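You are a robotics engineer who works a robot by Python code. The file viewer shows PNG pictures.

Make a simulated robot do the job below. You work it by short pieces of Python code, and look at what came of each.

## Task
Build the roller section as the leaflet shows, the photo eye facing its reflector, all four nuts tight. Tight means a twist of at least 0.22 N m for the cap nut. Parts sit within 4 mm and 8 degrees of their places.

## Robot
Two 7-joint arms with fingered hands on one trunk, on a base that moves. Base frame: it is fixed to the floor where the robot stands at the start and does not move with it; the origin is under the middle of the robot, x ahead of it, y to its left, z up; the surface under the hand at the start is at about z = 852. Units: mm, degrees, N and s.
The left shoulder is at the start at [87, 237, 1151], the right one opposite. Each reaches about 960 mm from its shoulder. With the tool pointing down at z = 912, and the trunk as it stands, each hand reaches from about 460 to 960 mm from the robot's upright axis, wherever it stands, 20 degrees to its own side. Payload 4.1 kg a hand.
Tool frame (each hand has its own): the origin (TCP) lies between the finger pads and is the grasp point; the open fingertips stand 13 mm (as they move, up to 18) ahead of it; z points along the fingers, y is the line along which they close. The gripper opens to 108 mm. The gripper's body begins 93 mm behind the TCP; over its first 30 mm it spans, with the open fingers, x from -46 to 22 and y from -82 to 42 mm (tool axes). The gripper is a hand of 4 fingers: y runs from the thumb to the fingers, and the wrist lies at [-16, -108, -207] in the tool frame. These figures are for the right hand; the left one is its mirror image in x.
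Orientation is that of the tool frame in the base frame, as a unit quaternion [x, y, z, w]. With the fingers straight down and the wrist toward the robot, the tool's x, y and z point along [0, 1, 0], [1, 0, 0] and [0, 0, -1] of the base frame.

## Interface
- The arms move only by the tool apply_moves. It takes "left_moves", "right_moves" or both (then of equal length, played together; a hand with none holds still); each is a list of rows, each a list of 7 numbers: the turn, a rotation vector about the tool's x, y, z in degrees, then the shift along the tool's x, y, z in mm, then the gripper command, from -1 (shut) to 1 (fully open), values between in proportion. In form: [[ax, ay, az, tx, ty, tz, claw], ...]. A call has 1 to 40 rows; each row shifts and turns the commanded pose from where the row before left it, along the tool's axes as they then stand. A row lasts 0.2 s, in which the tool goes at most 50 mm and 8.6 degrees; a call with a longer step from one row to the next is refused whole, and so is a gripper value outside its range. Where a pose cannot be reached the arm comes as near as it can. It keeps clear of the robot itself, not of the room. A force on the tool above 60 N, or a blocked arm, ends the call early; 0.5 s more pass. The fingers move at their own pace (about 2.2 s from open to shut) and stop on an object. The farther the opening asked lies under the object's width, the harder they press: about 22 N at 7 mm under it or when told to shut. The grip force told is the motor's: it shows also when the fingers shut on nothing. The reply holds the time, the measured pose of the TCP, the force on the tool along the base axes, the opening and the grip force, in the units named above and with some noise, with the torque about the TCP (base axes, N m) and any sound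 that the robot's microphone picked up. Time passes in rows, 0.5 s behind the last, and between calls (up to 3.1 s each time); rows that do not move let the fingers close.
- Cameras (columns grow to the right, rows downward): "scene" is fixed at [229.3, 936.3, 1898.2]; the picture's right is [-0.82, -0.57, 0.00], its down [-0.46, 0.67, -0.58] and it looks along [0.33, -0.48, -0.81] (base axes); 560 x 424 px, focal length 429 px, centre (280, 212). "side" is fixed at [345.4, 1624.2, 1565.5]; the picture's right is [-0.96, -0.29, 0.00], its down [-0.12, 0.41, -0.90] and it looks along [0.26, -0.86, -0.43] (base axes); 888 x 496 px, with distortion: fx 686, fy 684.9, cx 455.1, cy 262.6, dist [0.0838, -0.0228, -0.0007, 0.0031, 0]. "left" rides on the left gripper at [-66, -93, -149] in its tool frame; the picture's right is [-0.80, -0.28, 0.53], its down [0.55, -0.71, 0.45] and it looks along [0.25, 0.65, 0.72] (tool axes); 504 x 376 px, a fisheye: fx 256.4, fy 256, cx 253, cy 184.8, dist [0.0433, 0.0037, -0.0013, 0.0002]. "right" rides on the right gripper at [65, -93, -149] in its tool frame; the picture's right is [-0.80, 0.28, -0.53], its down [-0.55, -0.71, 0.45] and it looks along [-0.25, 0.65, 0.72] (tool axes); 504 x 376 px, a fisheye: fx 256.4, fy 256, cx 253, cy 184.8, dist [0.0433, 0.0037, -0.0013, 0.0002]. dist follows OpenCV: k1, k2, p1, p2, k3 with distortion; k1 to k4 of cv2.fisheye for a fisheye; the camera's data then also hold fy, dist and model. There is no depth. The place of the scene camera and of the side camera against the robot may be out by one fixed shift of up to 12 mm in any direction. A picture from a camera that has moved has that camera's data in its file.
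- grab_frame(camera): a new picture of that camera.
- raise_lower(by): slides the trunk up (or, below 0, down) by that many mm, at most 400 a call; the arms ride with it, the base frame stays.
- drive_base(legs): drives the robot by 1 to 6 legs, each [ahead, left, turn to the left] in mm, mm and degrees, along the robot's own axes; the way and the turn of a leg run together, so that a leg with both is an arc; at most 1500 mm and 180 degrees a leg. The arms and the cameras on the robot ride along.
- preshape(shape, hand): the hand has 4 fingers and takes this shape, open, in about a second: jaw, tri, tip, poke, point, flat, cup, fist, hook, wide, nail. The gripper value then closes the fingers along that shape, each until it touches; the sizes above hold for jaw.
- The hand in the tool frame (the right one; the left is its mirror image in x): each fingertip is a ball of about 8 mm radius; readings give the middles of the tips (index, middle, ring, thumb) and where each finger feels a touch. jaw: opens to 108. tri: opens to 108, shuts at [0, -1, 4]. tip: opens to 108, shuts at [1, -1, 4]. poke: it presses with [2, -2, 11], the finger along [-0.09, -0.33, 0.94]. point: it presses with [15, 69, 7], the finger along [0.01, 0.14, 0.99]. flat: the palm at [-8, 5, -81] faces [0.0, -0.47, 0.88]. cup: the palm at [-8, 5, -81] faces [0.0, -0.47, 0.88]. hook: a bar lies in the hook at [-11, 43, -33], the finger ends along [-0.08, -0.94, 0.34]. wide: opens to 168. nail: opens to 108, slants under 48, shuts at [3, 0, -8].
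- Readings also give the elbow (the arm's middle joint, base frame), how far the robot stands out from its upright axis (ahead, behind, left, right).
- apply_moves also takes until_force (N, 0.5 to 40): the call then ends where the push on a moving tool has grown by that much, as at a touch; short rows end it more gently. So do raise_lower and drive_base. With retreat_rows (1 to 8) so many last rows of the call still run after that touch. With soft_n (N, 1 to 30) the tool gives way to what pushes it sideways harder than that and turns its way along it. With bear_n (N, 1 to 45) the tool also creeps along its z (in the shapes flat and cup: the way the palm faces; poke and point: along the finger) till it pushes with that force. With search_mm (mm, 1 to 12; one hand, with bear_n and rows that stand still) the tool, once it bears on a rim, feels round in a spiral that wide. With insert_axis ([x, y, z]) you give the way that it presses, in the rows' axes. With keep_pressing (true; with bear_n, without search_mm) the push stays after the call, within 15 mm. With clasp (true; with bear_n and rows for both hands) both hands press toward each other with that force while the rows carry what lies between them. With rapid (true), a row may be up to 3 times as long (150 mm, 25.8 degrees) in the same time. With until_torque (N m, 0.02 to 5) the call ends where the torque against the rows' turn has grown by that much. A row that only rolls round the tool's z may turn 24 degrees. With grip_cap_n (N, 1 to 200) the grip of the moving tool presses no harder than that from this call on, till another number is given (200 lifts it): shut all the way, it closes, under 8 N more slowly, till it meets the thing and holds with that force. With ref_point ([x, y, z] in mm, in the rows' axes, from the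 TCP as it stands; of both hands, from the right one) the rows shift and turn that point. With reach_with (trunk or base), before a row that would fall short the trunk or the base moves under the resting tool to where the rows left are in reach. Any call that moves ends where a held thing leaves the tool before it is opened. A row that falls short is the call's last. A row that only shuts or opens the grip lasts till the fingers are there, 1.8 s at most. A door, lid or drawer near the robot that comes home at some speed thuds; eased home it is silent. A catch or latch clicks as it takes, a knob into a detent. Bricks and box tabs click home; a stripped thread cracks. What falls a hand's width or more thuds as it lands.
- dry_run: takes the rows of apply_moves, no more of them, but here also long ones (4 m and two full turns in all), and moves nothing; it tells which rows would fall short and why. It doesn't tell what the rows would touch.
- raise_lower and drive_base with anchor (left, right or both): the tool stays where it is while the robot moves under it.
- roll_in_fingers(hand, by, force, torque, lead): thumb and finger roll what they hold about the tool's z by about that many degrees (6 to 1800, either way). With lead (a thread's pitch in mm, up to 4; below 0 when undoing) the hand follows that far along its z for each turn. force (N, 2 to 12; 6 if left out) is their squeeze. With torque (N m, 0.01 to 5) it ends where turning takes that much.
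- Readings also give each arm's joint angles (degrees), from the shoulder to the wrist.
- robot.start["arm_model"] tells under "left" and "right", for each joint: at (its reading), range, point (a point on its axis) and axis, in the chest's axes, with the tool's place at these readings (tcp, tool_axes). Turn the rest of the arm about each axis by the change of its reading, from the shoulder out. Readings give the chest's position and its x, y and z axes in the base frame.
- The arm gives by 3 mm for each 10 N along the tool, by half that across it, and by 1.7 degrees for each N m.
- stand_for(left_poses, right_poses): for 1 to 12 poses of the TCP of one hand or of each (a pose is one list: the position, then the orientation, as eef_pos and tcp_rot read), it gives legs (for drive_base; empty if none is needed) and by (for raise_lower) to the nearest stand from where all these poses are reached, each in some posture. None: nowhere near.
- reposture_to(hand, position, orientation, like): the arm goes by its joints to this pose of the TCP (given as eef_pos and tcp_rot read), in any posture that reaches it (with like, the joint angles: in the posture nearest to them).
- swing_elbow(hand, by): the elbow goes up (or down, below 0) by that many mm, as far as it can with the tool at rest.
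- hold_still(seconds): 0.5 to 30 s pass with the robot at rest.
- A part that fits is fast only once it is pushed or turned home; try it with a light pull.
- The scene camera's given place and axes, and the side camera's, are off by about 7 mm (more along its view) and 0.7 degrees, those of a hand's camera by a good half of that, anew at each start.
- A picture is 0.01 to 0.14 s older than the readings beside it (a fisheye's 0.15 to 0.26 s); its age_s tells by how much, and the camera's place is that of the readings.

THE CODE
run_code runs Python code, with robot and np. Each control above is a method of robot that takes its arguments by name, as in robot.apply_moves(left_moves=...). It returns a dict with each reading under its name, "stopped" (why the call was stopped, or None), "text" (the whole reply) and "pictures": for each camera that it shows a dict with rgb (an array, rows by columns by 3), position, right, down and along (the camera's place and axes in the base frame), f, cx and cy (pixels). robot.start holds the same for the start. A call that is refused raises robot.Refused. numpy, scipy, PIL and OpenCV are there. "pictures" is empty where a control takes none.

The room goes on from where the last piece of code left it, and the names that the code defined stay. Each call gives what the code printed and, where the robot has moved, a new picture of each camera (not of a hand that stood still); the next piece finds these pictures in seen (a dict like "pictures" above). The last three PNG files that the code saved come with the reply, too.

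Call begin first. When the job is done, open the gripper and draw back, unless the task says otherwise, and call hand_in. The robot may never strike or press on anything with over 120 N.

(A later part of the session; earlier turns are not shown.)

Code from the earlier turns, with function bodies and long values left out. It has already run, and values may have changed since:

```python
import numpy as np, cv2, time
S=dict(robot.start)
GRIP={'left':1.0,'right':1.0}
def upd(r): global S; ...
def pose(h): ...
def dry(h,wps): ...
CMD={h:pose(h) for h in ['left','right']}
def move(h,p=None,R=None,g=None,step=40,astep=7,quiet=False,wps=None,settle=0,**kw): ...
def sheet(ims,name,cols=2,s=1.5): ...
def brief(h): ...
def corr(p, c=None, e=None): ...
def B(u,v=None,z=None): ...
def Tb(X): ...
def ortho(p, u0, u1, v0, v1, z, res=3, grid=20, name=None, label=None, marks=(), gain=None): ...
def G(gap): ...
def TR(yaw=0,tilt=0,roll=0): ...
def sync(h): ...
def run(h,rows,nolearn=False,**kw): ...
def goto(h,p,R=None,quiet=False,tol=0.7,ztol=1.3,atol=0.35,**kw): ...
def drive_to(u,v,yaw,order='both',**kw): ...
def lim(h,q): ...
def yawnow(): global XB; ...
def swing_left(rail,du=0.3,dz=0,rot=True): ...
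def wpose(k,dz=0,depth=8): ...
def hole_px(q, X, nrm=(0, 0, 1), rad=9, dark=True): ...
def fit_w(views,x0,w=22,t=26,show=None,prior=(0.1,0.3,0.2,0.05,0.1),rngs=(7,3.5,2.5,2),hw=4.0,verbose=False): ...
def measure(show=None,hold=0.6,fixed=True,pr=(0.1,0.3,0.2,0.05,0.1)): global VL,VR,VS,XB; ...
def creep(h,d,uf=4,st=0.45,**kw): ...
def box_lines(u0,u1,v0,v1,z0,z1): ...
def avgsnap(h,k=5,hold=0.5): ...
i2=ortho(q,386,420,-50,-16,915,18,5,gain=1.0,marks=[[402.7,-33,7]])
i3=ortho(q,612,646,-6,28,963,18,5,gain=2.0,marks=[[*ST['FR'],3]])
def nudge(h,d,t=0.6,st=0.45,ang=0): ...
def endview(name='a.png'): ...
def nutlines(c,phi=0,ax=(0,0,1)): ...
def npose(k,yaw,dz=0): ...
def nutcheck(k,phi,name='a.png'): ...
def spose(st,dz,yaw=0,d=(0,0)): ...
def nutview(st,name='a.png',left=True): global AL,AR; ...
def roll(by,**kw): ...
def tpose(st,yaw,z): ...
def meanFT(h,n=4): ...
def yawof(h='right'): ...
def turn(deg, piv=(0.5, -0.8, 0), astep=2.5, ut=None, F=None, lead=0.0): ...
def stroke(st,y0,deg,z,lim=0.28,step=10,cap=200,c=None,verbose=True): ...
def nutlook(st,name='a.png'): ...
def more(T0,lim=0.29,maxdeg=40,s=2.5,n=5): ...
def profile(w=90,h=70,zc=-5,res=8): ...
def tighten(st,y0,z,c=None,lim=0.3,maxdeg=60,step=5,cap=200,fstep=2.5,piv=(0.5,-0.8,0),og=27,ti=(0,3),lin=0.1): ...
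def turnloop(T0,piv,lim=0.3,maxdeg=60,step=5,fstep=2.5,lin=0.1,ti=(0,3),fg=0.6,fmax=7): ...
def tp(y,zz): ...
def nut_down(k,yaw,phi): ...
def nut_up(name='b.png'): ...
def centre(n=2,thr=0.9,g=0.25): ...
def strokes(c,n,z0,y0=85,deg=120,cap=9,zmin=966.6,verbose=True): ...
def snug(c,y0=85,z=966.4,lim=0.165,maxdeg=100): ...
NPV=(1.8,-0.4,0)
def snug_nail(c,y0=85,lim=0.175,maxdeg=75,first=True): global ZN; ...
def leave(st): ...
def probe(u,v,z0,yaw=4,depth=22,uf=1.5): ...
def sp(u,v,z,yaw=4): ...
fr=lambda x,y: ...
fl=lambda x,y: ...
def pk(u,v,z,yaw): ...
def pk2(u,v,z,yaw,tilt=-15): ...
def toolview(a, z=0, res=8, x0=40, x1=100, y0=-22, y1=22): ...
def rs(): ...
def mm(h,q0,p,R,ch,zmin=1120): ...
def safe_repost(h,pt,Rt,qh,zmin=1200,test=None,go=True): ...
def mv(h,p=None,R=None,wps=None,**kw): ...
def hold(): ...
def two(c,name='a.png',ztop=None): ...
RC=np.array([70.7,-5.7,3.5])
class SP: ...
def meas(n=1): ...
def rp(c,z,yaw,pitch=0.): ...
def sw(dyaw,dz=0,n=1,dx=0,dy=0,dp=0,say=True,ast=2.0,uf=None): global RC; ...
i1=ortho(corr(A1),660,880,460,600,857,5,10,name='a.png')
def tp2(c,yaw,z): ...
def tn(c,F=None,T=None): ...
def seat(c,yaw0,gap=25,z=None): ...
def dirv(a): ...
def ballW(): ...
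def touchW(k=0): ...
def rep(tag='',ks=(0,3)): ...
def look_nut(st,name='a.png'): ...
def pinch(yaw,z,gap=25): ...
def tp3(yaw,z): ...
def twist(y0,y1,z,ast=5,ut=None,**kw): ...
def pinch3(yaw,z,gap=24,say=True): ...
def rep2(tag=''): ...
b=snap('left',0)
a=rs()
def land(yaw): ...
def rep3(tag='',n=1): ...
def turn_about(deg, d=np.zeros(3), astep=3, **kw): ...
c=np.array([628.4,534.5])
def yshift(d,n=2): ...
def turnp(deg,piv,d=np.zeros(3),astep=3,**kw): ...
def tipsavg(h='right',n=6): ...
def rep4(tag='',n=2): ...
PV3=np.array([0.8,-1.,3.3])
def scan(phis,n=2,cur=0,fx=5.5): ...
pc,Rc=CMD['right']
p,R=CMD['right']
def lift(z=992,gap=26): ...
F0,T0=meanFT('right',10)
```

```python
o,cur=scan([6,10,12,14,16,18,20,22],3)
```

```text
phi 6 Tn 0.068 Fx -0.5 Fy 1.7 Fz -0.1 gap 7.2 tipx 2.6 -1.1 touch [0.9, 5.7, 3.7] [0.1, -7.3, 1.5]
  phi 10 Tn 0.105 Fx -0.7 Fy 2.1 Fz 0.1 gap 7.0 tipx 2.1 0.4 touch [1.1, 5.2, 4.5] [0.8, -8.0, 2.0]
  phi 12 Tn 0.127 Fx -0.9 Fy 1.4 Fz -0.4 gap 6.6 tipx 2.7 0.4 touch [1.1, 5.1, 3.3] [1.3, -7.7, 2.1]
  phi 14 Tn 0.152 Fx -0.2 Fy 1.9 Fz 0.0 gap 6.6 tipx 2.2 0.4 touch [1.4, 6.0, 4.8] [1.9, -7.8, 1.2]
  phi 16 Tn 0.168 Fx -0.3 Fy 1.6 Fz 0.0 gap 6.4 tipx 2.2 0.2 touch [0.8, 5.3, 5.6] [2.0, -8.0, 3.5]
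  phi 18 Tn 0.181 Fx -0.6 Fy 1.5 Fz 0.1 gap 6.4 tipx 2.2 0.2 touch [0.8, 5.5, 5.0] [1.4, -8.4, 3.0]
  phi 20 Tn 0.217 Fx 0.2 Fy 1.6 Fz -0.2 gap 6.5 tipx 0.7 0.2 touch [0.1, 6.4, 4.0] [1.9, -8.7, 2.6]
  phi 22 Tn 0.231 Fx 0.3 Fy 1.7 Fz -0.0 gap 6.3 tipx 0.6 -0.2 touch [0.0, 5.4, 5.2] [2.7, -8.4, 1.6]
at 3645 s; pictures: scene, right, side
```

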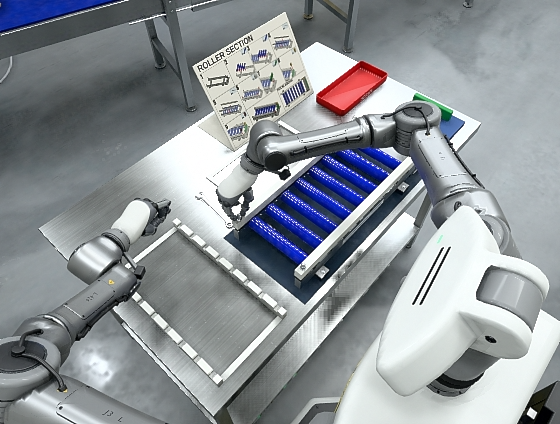

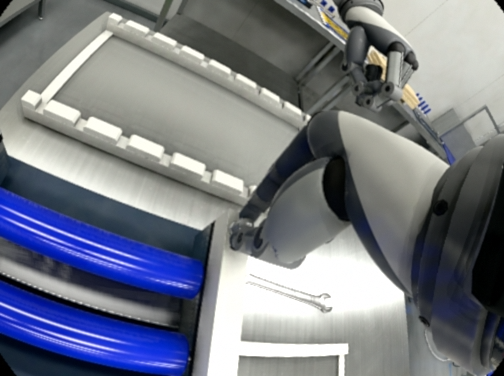

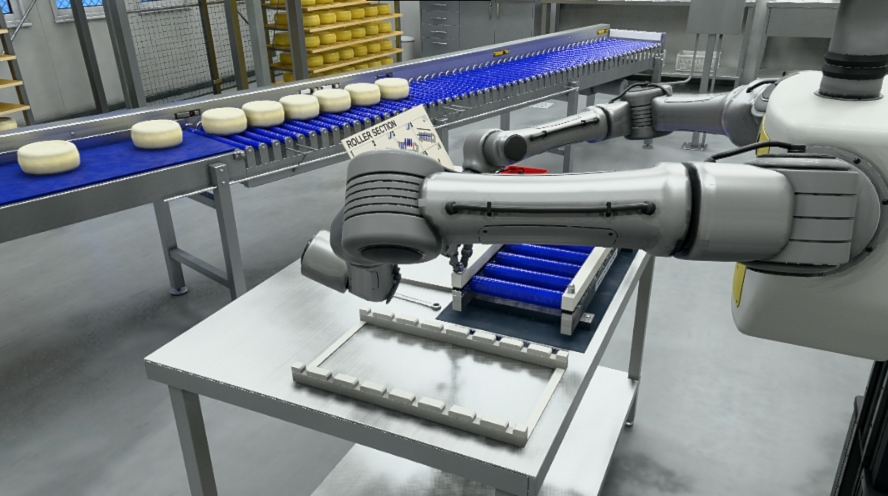

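```python
o,cur=scan([22],12,cur=22)
o,cur=scan([23,24,25,26,27,28],6,cur=22,fx=1.8)
```

```text
phi 22 Tn 0.215 Fx -0.1 Fy 1.6 Fz -0.0 gap 6.7 tipx 0.9 0.8 touch [0.3, 5.8, 3.7] [1.8, -7.3, 2.1]
  phi 23 Tn 0.219 Fx 1.1 Fy 2.5 Fz 0.0 gap 6.8 tipx 0.9 0.9 touch [0.4, 5.4, 3.9] [2.4, -8.4, 1.3]
  phi 24 Tn 0.185 Fx -0.4 Fy 1.5 Fz -0.2 gap 6.5 tipx 0.3 0.9 touch [-0.1, 6.7, 5.2] [1.7, -8.1, 2.0]
  phi 25 Tn 0.193 Fx -0.6 Fy 1.1 Fz -0.3 gap 6.5 tipx 0.7 0.9 touch [0.5, 6.5, 4.4] [1.5, -7.9, 2.4]
  phi 26 Tn 0.163 Fx -2.5 Fy 0.8 Fz -0.4 gap 6.6 tipx 0.7 0.2 touch [0.4, 5.5, 5.3] [2.0, -7.5, 2.4]
at 3667 s; pictures: scene, right, side
```

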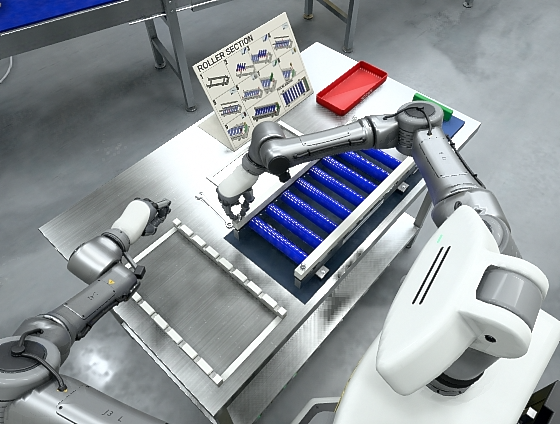

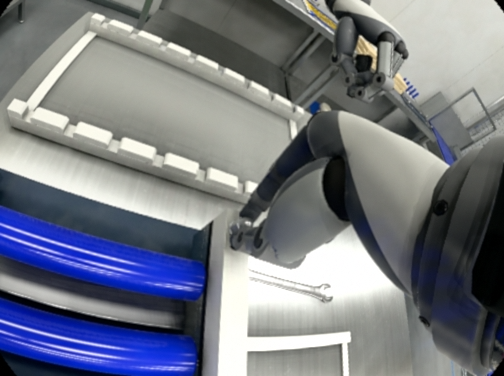

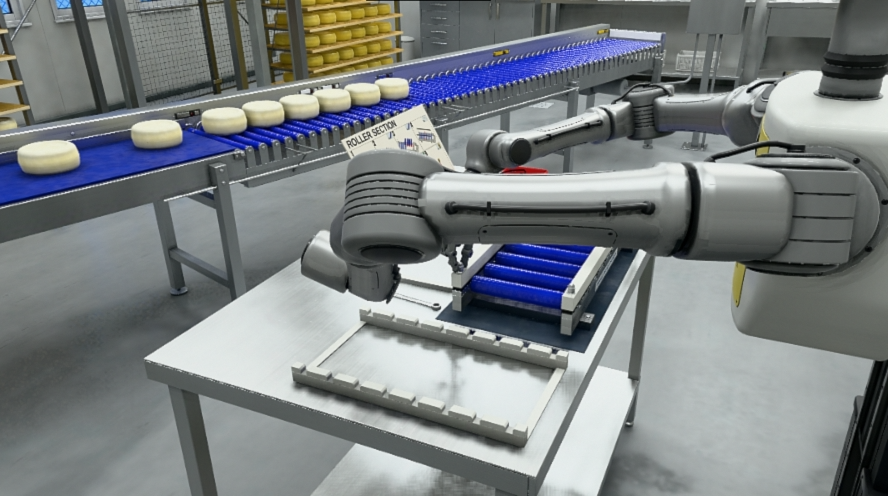

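```python
turnp(-26,PV3*[1,1,0],astep=3); rep4('back',3)
o2,cur=scan([6,10,12,14,16,18,20,21,22,23,24,25,26],4,cur=0,fx=2.0)
```

```text
back 97.1 z 968.0 nut [-2.   0.2] Tn -0.106 Ft [-1.5 -1.5 -0.2] gap 6.9 21.8 touch [1.0, 6.3, 5.0] None [0.1, -6.9, 1.9] tips [1.0, 10.6, 4.9] [-9.0, -1.8, -63.4] [0.7, -11.7, 1.3]
  phi 6 Tn 0.004 Fx -0.5 Fy 0.3 Fz -0.2 gap 7.1 tipx 0.9 0.4 touch [1.6, 5.8, 5.6] [1.7, -6.8, 1.8]
  phi 10 Tn 0.049 Fx 1.7 Fy -0.5 Fz -0.1 gap 7.1 tipx 0.7 0.1 touch [0.7, 5.9, 3.6] [1.0, -6.5, 2.2]
  phi 12 Tn 0.082 Fx 1.6 Fy -0.3 Fz -0.2 gap 6.7 tipx 0.7 0.1 touch [0.0, 5.9, 4.4] [0.9, -7.6, 1.8]
  phi 14 Tn 0.096 Fx 2.2 Fy -0.4 Fz 0.0 gap 6.7 tipx 0.7 0.1 touch [-0.5, 5.9, 4.0] [0.2, -7.7, 1.7]
at 3682 s; pictures: scene, right, side
```

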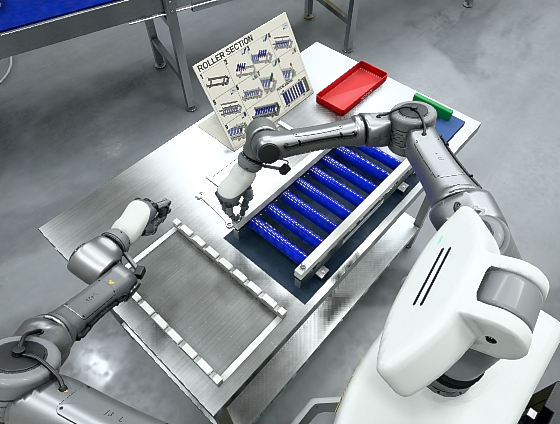

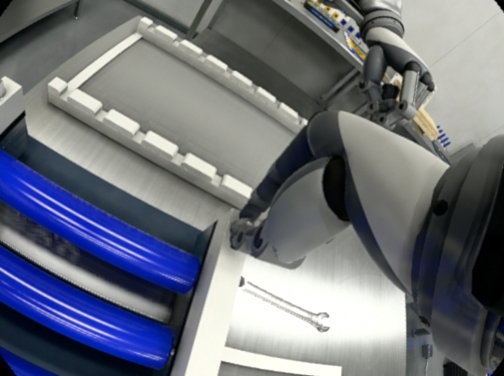

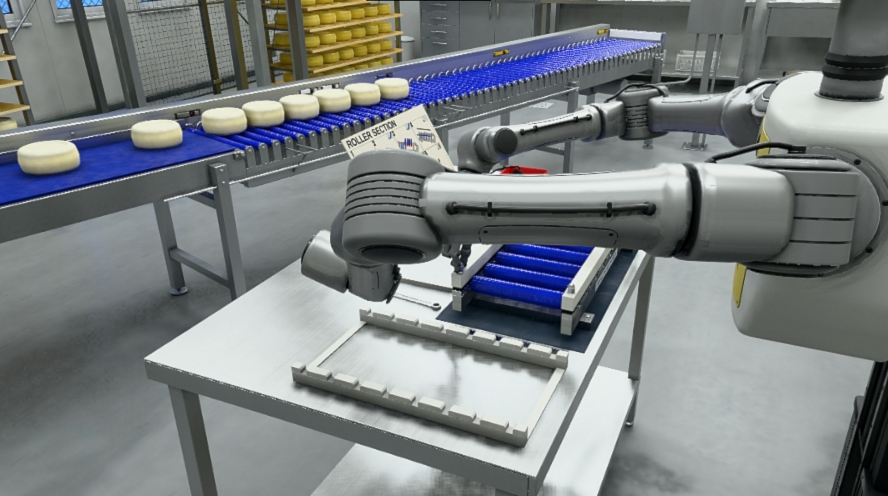

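```python
turnp(-9,PV3*[1,1,0],astep=3)
for g in (-0.99,-0.95,-0.9):
    run('right',[[0,0,0,0,0,0,g]]*3,nolearn=True); print(g,S['right_finger_gap'],S['right_grip_force'])
lift()
ims=look_nut('FL','a.png'); print(brief('right'))
```

```text
-0.99 6.7 21.8
-0.95 7.5 13.8
-0.9 8.0 8.5
right t=3694.4 pos=[714.9 417.7 992.1] eul=[-0.12 -0.39 12.34] F=[0.6, -0.4, -0.2] T=[-0.01, -0.04, -0.02] gap=29.0 gf=0.0 elb=[ 352.  154. 1197.] stop=None
at 3694 s; pictures: scene, right, side, a.png
```

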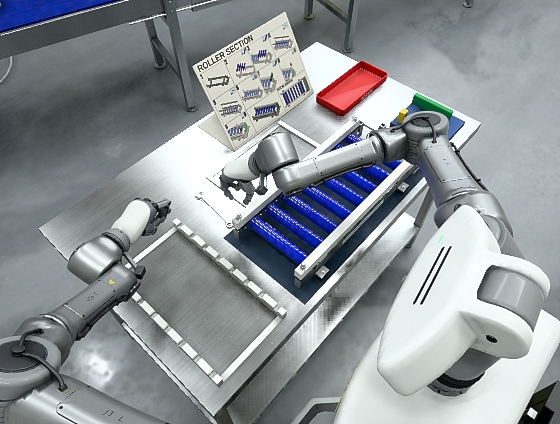

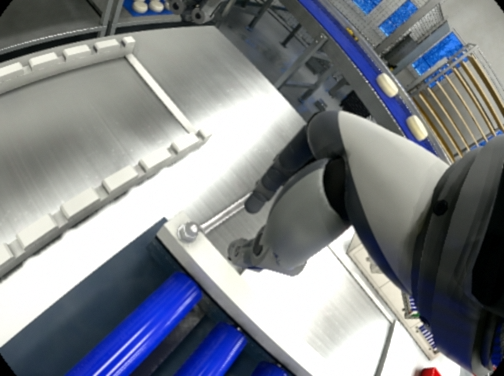

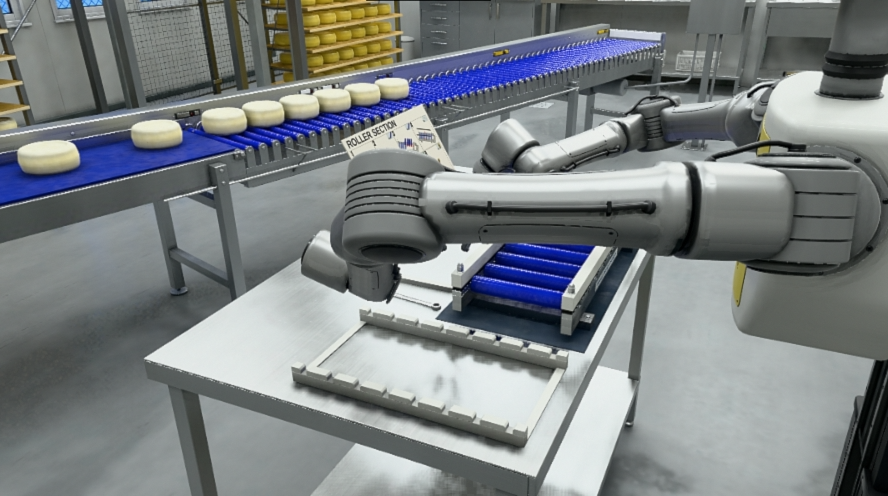

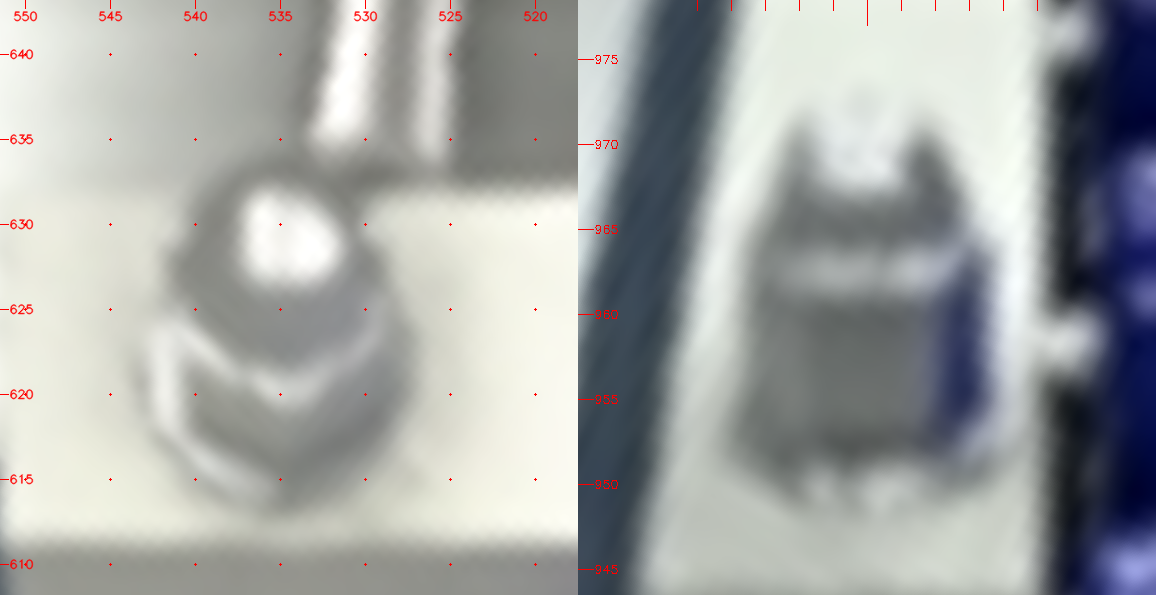

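```python
upd(robot.preshape(shape='tri',hand='right')); GRIP['right']=1
PV3=np.array([6.8,-0.3,3.6])
run('right',[[0,0,0,0,0,0,G(22)]]*2)
mv('right',*tp3(69,988),step=15,quiet=True)
pinch3(69,963.4,gap=22,say=False); rep4('shut',3)
```

```text
shut 69.0 z 966.4 nut [0.7 0.1] Tn -0.016 Ft [-1.8  0.5 -0.1] gap 2.8 14.0 touch [8.4, 8.1, 6.5] None [3.4, -5.6, 3.4] tips [11.2, 11.3, 4.2] [-10.4, 2.3, 1.2] [0.2, -10.7, 2.3]
at 3711 s; pictures: scene, right, side
```

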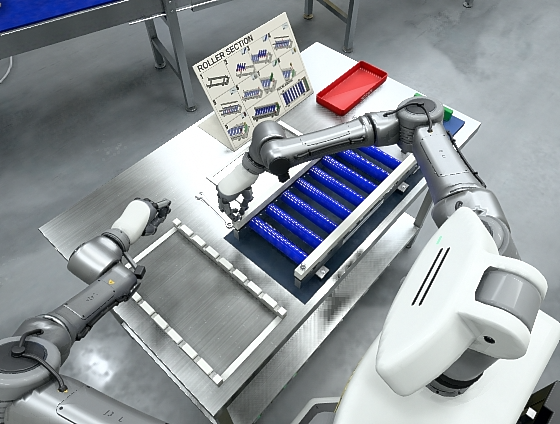

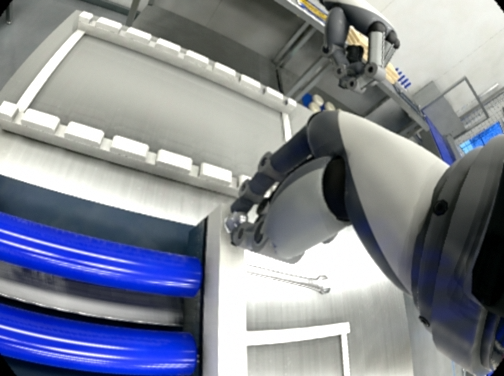

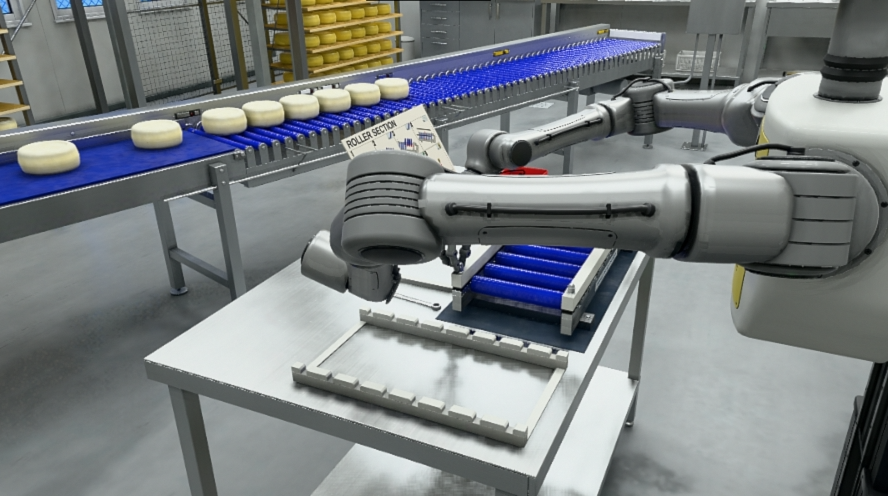

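```python
def ok2(): 
    t=S['right_fingertips']; return t[3][1]<-4 and t[0][1]>4
for k in range(8):
    turnp(3,PV3*[1,1,0]); F,T=rep4(f'+{3*k+3}',3)
    if abs(pose('right')[1].inv().apply(F)[0])>7 or not ok2(): break
```

```text
+3 66.2 z 966.5 nut [ 0.4 -0.3] Tn 0.003 Ft [-1.6 -0.4 -0.8] gap 2.6 10.0 touch [8.3, 8.0, 5.5] None [2.8, -5.1, 3.6] tips [10.7, 10.5, 4.7] [-10.4, 2.3, 1.2] [0.2, -10.7, 2.3]
+6 62.8 z 966.0 nut [ 7.1 -5.2] Tn -0.014 Ft [-4.   2.3 -2.2] gap 0.0 21.8 touch [10.8, 2.0, 4.8] None None tips [9.6, 5.0, 4.6] [-8.8, -1.2, -0.5] [2.3, -0.8, 1.2]
at 3717 s; pictures: scene, right, side
```

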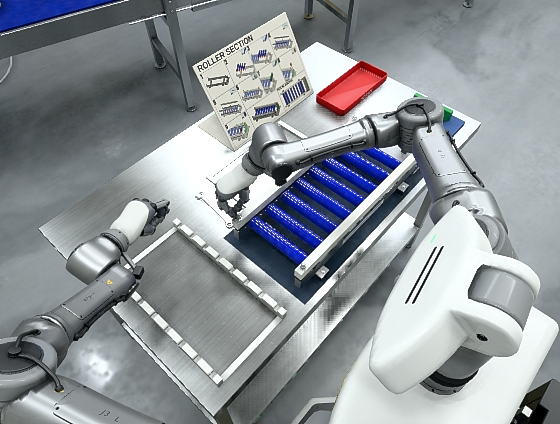

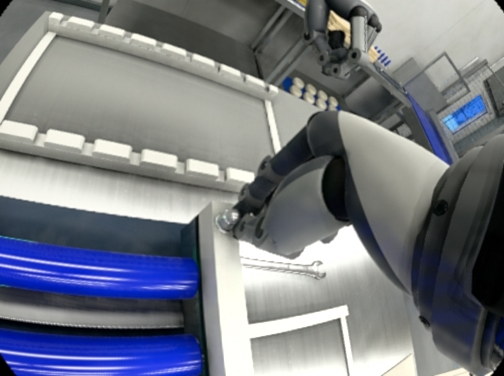

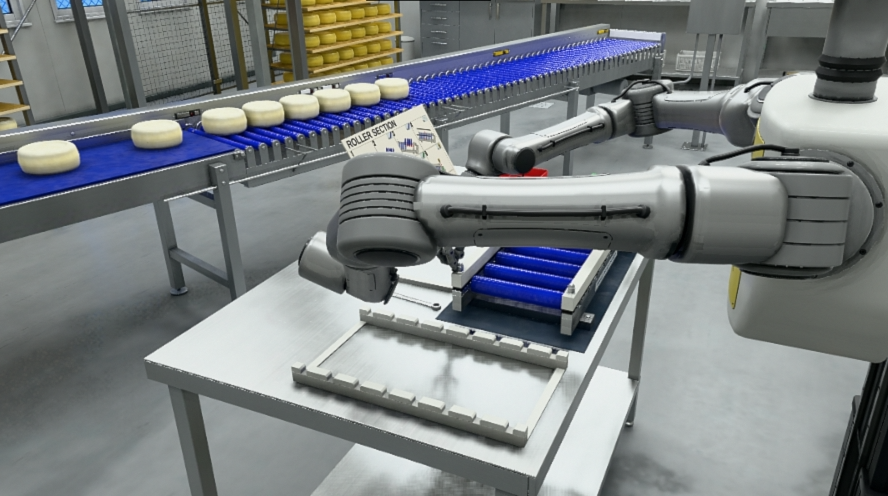

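```python
lift(gap=22); print(brief('right'),S['chest position'],S['left_elbow'],Tb(pose('left')[0]))
PV3=np.array([5.9,-0.3,3.6])
mv('right',*tp3(61,988),step=15,quiet=True)
pinch3(61,963.4,gap=22,say=False); rep4('shut',3); rep4('shut',2)
```

```text
right t=3721.2 pos=[702.1 440.9 989. ] eul=[-0.29  0.15 55.45] F=[-0.1, -0.5, 0.4] T=[0.0, -0.04, 0.04] gap=21.7 gf=0.0 elb=[ 365.  148. 1243.] stop=None [99.9, 707.3, 1285.2] [587.8, 1013.3, 1305.8] [ 730.85  692.16 1015.6 ]
shut 61.0 z 964.8 nut [-9.1  6.4] Tn -0.124 Ft [ 5.6 -2.9 -4.7] gap 3.9 22.1 touch None [-8.8, 3.0, -0.1] [1.2, -1.3, 1.3] tips [7.5, 0.2, 1.4] [-13.5, 0.0, -1.1] [1.5, -5.7, 0.8]
shut 60.9 z 965.9 nut [-6.7  9.1] Tn -0.044 Ft [  2.6 -11.5  -5.3] gap 0.0 21.9 touch None [-5.1, 7.1, -4.2] None tips [8.0, 0.1, 2.0] [-11.0, -6.1, -2.5] [2.2, -3.2, 1.9]
at 3734 s; pictures: scene, right, left, side
```

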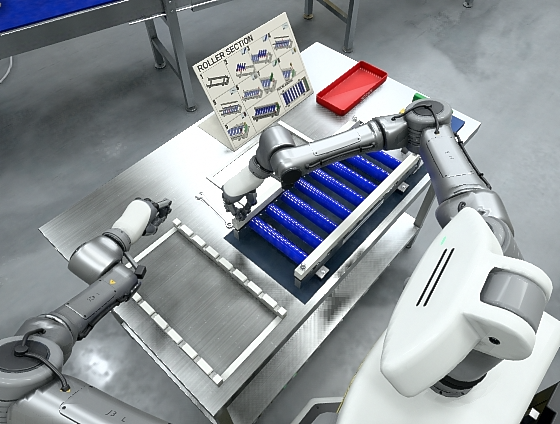

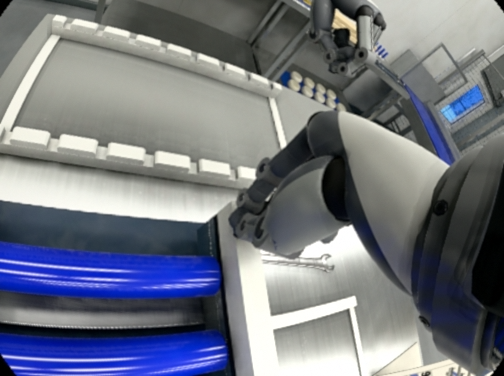

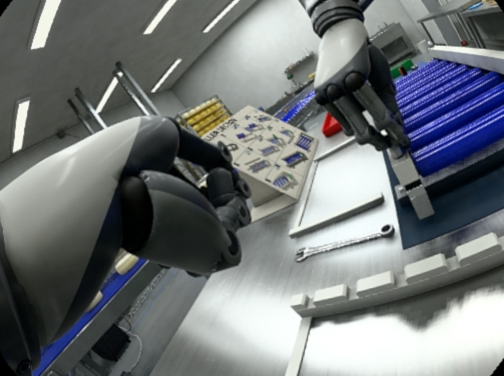

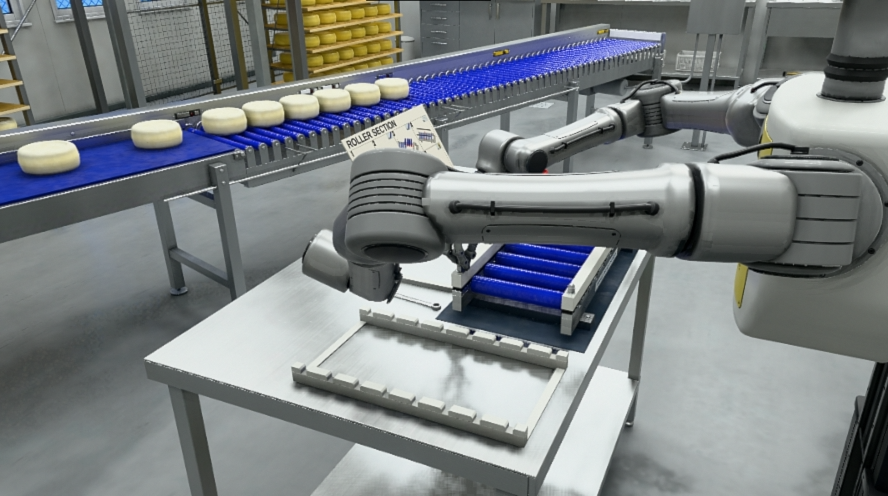

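```python
lift(gap=24); print(brief('right'))
upd(robot.preshape(shape='tip',hand='right')); GRIP['right']=1
PV3=np.array([-0.2,-1.,3.3])
run('right',[[0,0,0,0,0,0,G(24)]]*2)
goto('right',*tp3(85,986))
pinch3(91.5,964.0,say=False); rep4('shut',3)
def good(): 
    t=S['right_fingertips']; tc=S['right_touch']
    return 7<t[0][1]<13.5 and -15<t[3][1]<-9 and np.linalg.norm(S['right_wrist_force'])<6
def scan2(cur=0,maxphi=44,n=3,fx=4,drop=0.05,first=(6,12,16),st=2):
    out=[]; best=0; phis=[p for p in first if p>cur]; 
    ph=max([cur]+phis)
    while ph+st<=maxphi: ph+=st; phis.append(ph)
    for ph in phis:
        turnp(ph-cur,PV3*[1,1,0],astep=3); cur=ph
        F,T=meanFT('right',n); R=pose('right')[1]; Ft=R.inv().apply(F-F0); t=S['right_fingertips']; tq=tn(c,F-F0,T-T0)
        nt=(R.inv().apply(B(*c,962)-pose('right')[0])-PV3)[:2]
        out.append((ph,tq,Ft[0],Ft[1])); best=max(best,tq)
        print(f'  phi {ph} Tn {tq:.3f} Fx {Ft[0]:.1f} Fy {Ft[1]:.1f} Fz {Ft[2]:.1f} gf {S["right_grip_force"]} gap {S["right_finger_gap"]} tipx {t[0][0]} {t[3][0]} nut',nt.round(1))
        if abs(Ft[0])>fx or (best>0.15 and tq<best-drop): break
    return out,cur
if good(): o,cur=scan2()
```

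```text
right t=3739.1 pos=[692.  443.7 992.1] eul=[ 0.43  0.14 53.17] F=[0.5, -0.8, 0.2] T=[0.0, 0.01, 0.02] gap=22.8 gf=0.0 elb=[ 358.  148. 1243.] stop=None
goto right True T [627.67 535.83 989.6 ] err [ 0.57 -0.4  -0.3 ] [0.24 0.09 0.04] elb [ 385.  166. 1236.] gap 22.0 tries 3
shut 91.4 z 966.6 nut [ 0.1 -0.7] Tn 0.016 Ft [-0.5  0.5 -0.2] gap 7.2 21.8 touch [1.7, 6.1, 4.3] None [1.3, -6.6, 2.8] tips [0.6, 10.0, 4.2] [-8.9, -3.3, -63.6] [0.1, -11.6, 2.8]
  phi 6 Tn 0.085 Fx -0.3 Fy 1.8 Fz -0.0 gf 21.7 gap 6.5 tipx 0.6 0.1 nut [ 0.  -0.5]
  phi 12 Tn 0.148 Fx -0.3 Fy 1.6 Fz -0.2 gf 22.3 gap 6.8 tipx 1.9 -0.1 nut [-0.1 -0.6]
  phi 16 Tn 0.175 Fx 0.8 Fy 1.3 Fz -0.1 gf 22.1 gap 6.4 tipx 1.9 -0.1 nut [-0.   0.5]
  phi 18 Tn 0.134 Fx 2.2 Fy 0.8 Fz 0.1 gf 21.6 gap 6.2 tipx 1.9 -0.1 nut [-0.1  0.2]
  phi 20 Tn 0.122 Fx 3.9 Fy -0.2 Fz 0.0 gf 21.7 gap 6.2 tipx 1.9 -0.1 nut [-0.5  0.1]
at 3768 s; pictures: scene, right, side
```

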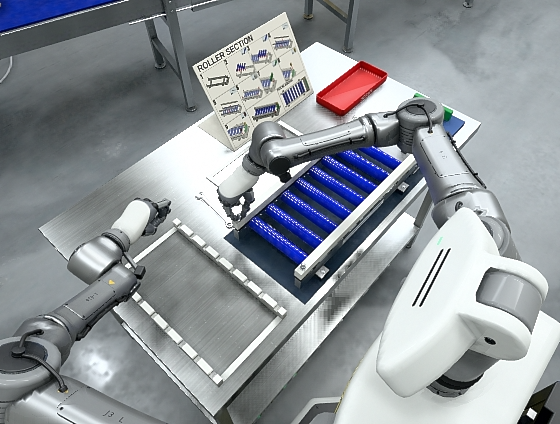

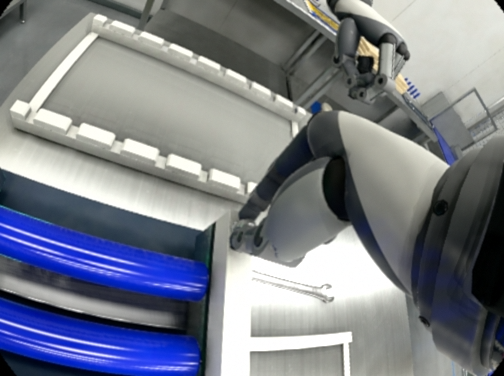

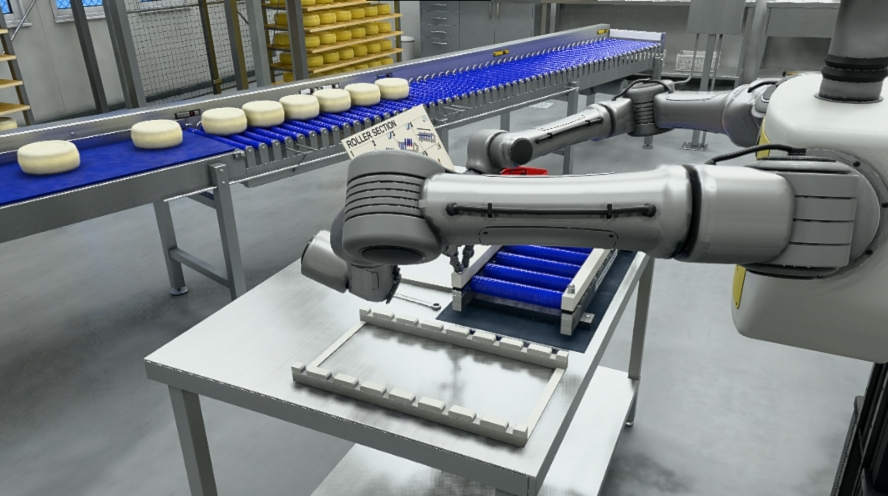

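```python
turnp(-18,PV3*[1,1,0],astep=4); lift(gap=26); print(brief('right'))
print(NPV, RC)
```

```text
right t=3772.9 pos=[694.3 446.7 993.5] eul=[ 0.13 -0.22 81.98] F=[-0.2, -0.5, -0.7] T=[0.0, 0.0, -0.04] gap=26.7 gf=0.0 elb=[ 390.  172. 1240.] stop=None
(1.8, -0.4, 0) [71.92 -5.7   3.5 ]
at 3773 s; pictures: scene, right, side
```

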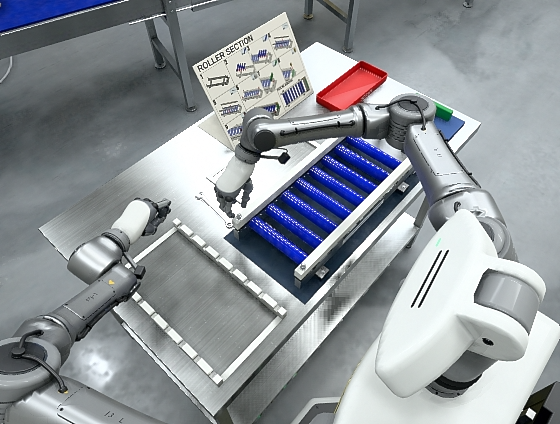

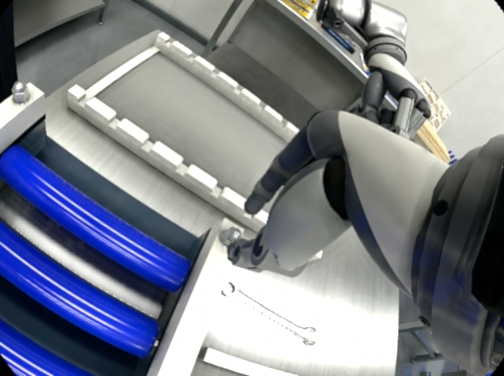

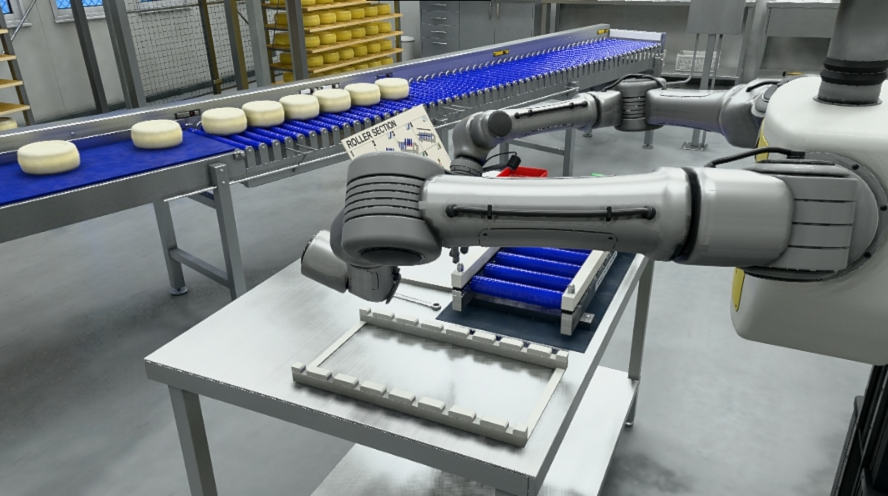

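```python
print(Tb(pose('left')[0]))
mv('right',wps=[(B(700,530,1000),TR(80,0)),(B(800,540,960),TR(75,0)),(B(840,560,895),TR(75,0))],step=20)
a=avgsnap('right',6); print(Tb(corr(a)['position']))
i1=ortho(corr(a),805,860,485,540,856,12,5)
i2=ortho(corr(a),665,720,500,555,859,12,5)
sheet([i1,i2],'a.png',2,1)
```

```text
[ 731.04  693.   1016.2 ]
Traceback (most recent call last):
  File "code283", line 2, in <module>
    mv('right',wps=[(B(700,530,1000),TR(80,0)),(B(800,540,960),TR(75,0)),(B(840,560,895),TR(75,0))],step=20)
    ~~^^^^^^^^^^^^^^^^^^^^^^^^^^^^^^^^^^^^^^^^^^^^^^^^^^^^^^^^^^^^^^^^^^^^^^^^^^^^^^^^^^^^^^^^^^^^^^^^^^^^^^
  File "code231", line 3, in mv
    if not t.startswith('every'): raise RuntimeError(t[:300])
                                  ^^^^^^^^^^^^^^^^^^^^^^^^^^^
RuntimeError: right hand would fall short: row 4 (row 4: the arm is stretched; short by 50.0 mm and 0.0 degrees; no clear posture reaches the last pose from here; it does with the base 100.0 mm ahead and 0.0 to the left; it does with the tool turned by [-12.0, -28.0, 0.0] degrees about the base axes; with reach_w
at 3773 s; pictures: scene, side
```

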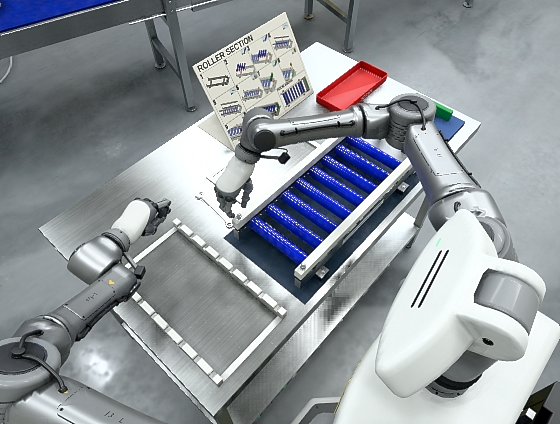

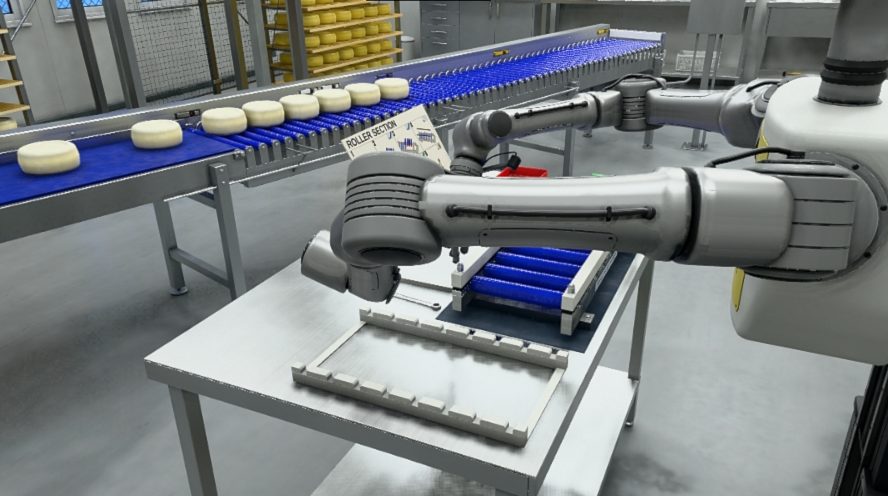

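```python
print(S['chest position'])
print(dry('right',[(B(700,530,1000),TR(83,0)),sp(758,519,900,83.4),sp(758,519,851,83.4)]))
```

```text
[99.4, 707.5, 1281.4]
every row is in reach
right fingertips at the last pose, as now bent (base frame): [[828.0, 432.0, 846.0], [830.0, 406.0, 903.0], [846.0, 398.0, 912.0], [818.0, 390.0, 849.0]]
at 3773 s; pictures: scene, side
```

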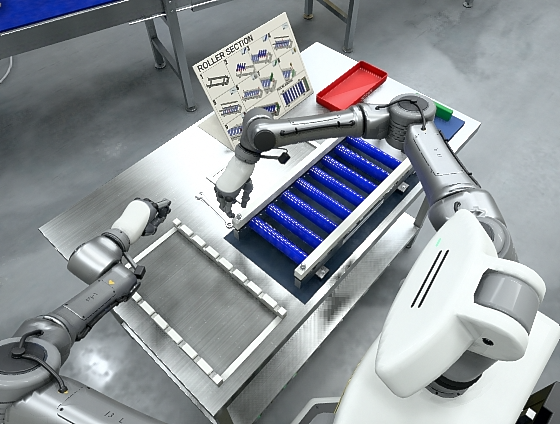

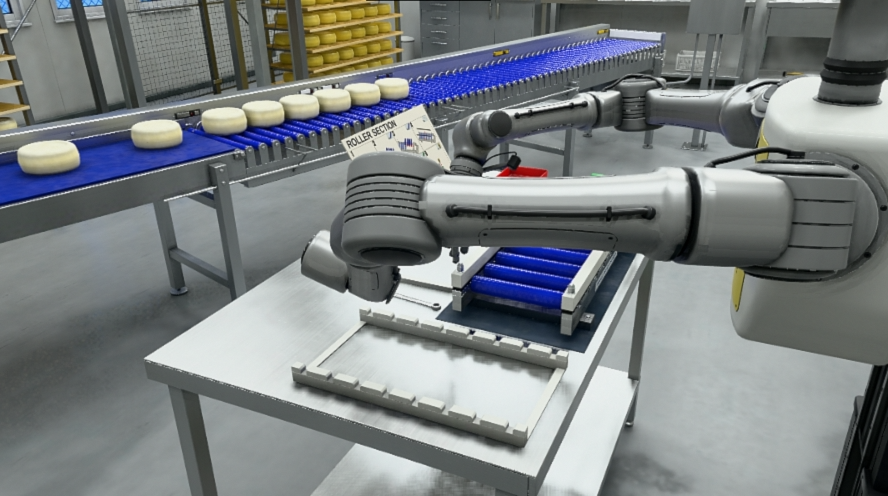

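```python
mv('right',wps=[(B(700,530,1000),TR(83,0)),(B(765,540,960),TR(90,0)),(B(770,550,882),TR(100,0))],step=20)
a=avgsnap('right',6); print(Tb(corr(a)['position']))
b=avgsnap('left',4,0); print(Tb(corr(b)['position']))
i1=ortho(corr(a),805,860,485,540,856,10,5)
i2=ortho(corr(a),665,720,500,555,859,10,5)
i3=ortho(corr(b),805,860,485,540,856,10,5)
sheet([i1,i2,i3],'a.png',3,1)
```

```text
Traceback (most recent call last):
  File "code285", line 1, in <module>
    mv('right',wps=[(B(700,530,1000),TR(83,0)),(B(765,540,960),TR(90,0)),(B(770,550,882),TR(100,0))],step=20)
    ~~^^^^^^^^^^^^^^^^^^^^^^^^^^^^^^^^^^^^^^^^^^^^^^^^^^^^^^^^^^^^^^^^^^^^^^^^^^^^^^^^^^^^^^^^^^^^^^^^^^^^^^^
  File "code231", line 3, in mv
    if not t.startswith('every'): raise RuntimeError(t[:300])
                                  ^^^^^^^^^^^^^^^^^^^^^^^^^^^
RuntimeError: right hand would fall short: row 3 (row 3: the arm is stretched; short by 29.0 mm and 4.0 degrees; the last pose is in reach with the trunk moved by -100.0 mm; with reach_with the robot looks for a place from which the rows are in reach)
right fingertips at the last pose, as now bent (base frame): [
at 3773 s; pictures: scene, side
```

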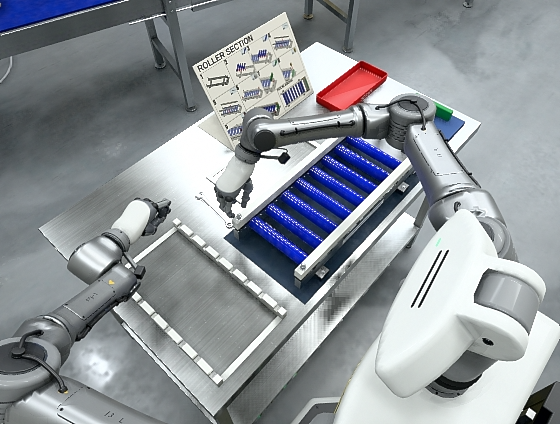

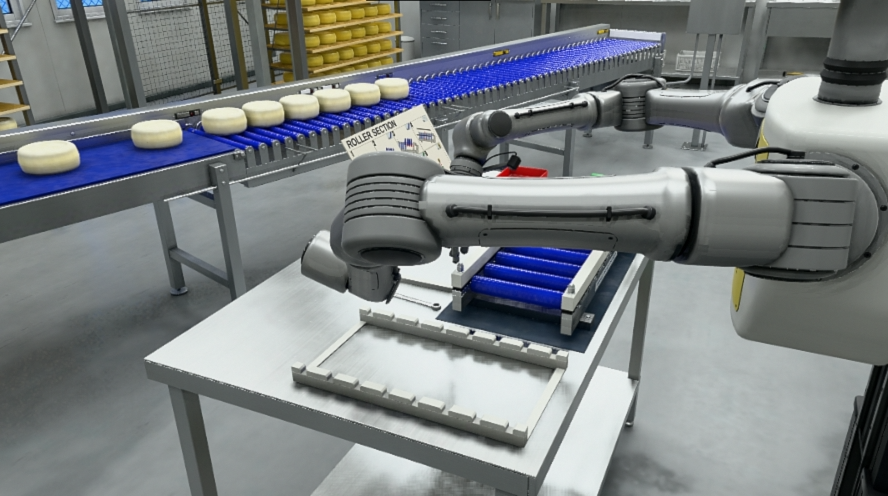

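```python
p,R=CMD['right']; mv('right',p+[0,0,60],R,quiet=True)
p,R=CMD['left']; mv('left',p+[0,0,45],R,quiet=True)
upd(robot.raise_lower(by=-40)); sync('left'); sync('right')
drive_to(24,716,0)
print(S['chest position'],S['right_elbow'],S['left_elbow'])
mv('right',wps=[(B(700,530,1000),TR(83,0)),(B(765,540,960),TR(90,0)),(B(775,550,882),TR(95,0))],step=20)
a=avgsnap('right',6); print(Tb(corr(a)['position']))
b=avgsnap('left',4,0); print(Tb(corr(b)['position']))
i1=ortho(corr(a),805,860,485,540,856,10,5)
i2=ortho(corr(a),665,720,500,555,859,10,5)
i3=ortho(corr(b),805,860,485,540,856,10,5)
sheet([i1,i2,i3],'a.png',3,1)
```

```text
base [ 22.72 715.6 ] 0.1 None 
[126.5, 703.5, 1247.6] [417.6, 162.8, 1238.0] [615.3, 1016.9, 1301.7]
right t=3780.6 pos=[843.7 441.7 880.8] eul=[ 0.11  0.12 87.25] F=[0.3, 0.1, -0.1] T=[0.05, -0.01, 0.0] gap=26.7 gf=0.0 elb=[ 513.  301. 1162.] stop=None 
[ 722.61  443.7  1037.61]
[ 644.32  814.32 1088.35]
at 3781 s; pictures: scene, right, left, side, a.png
```

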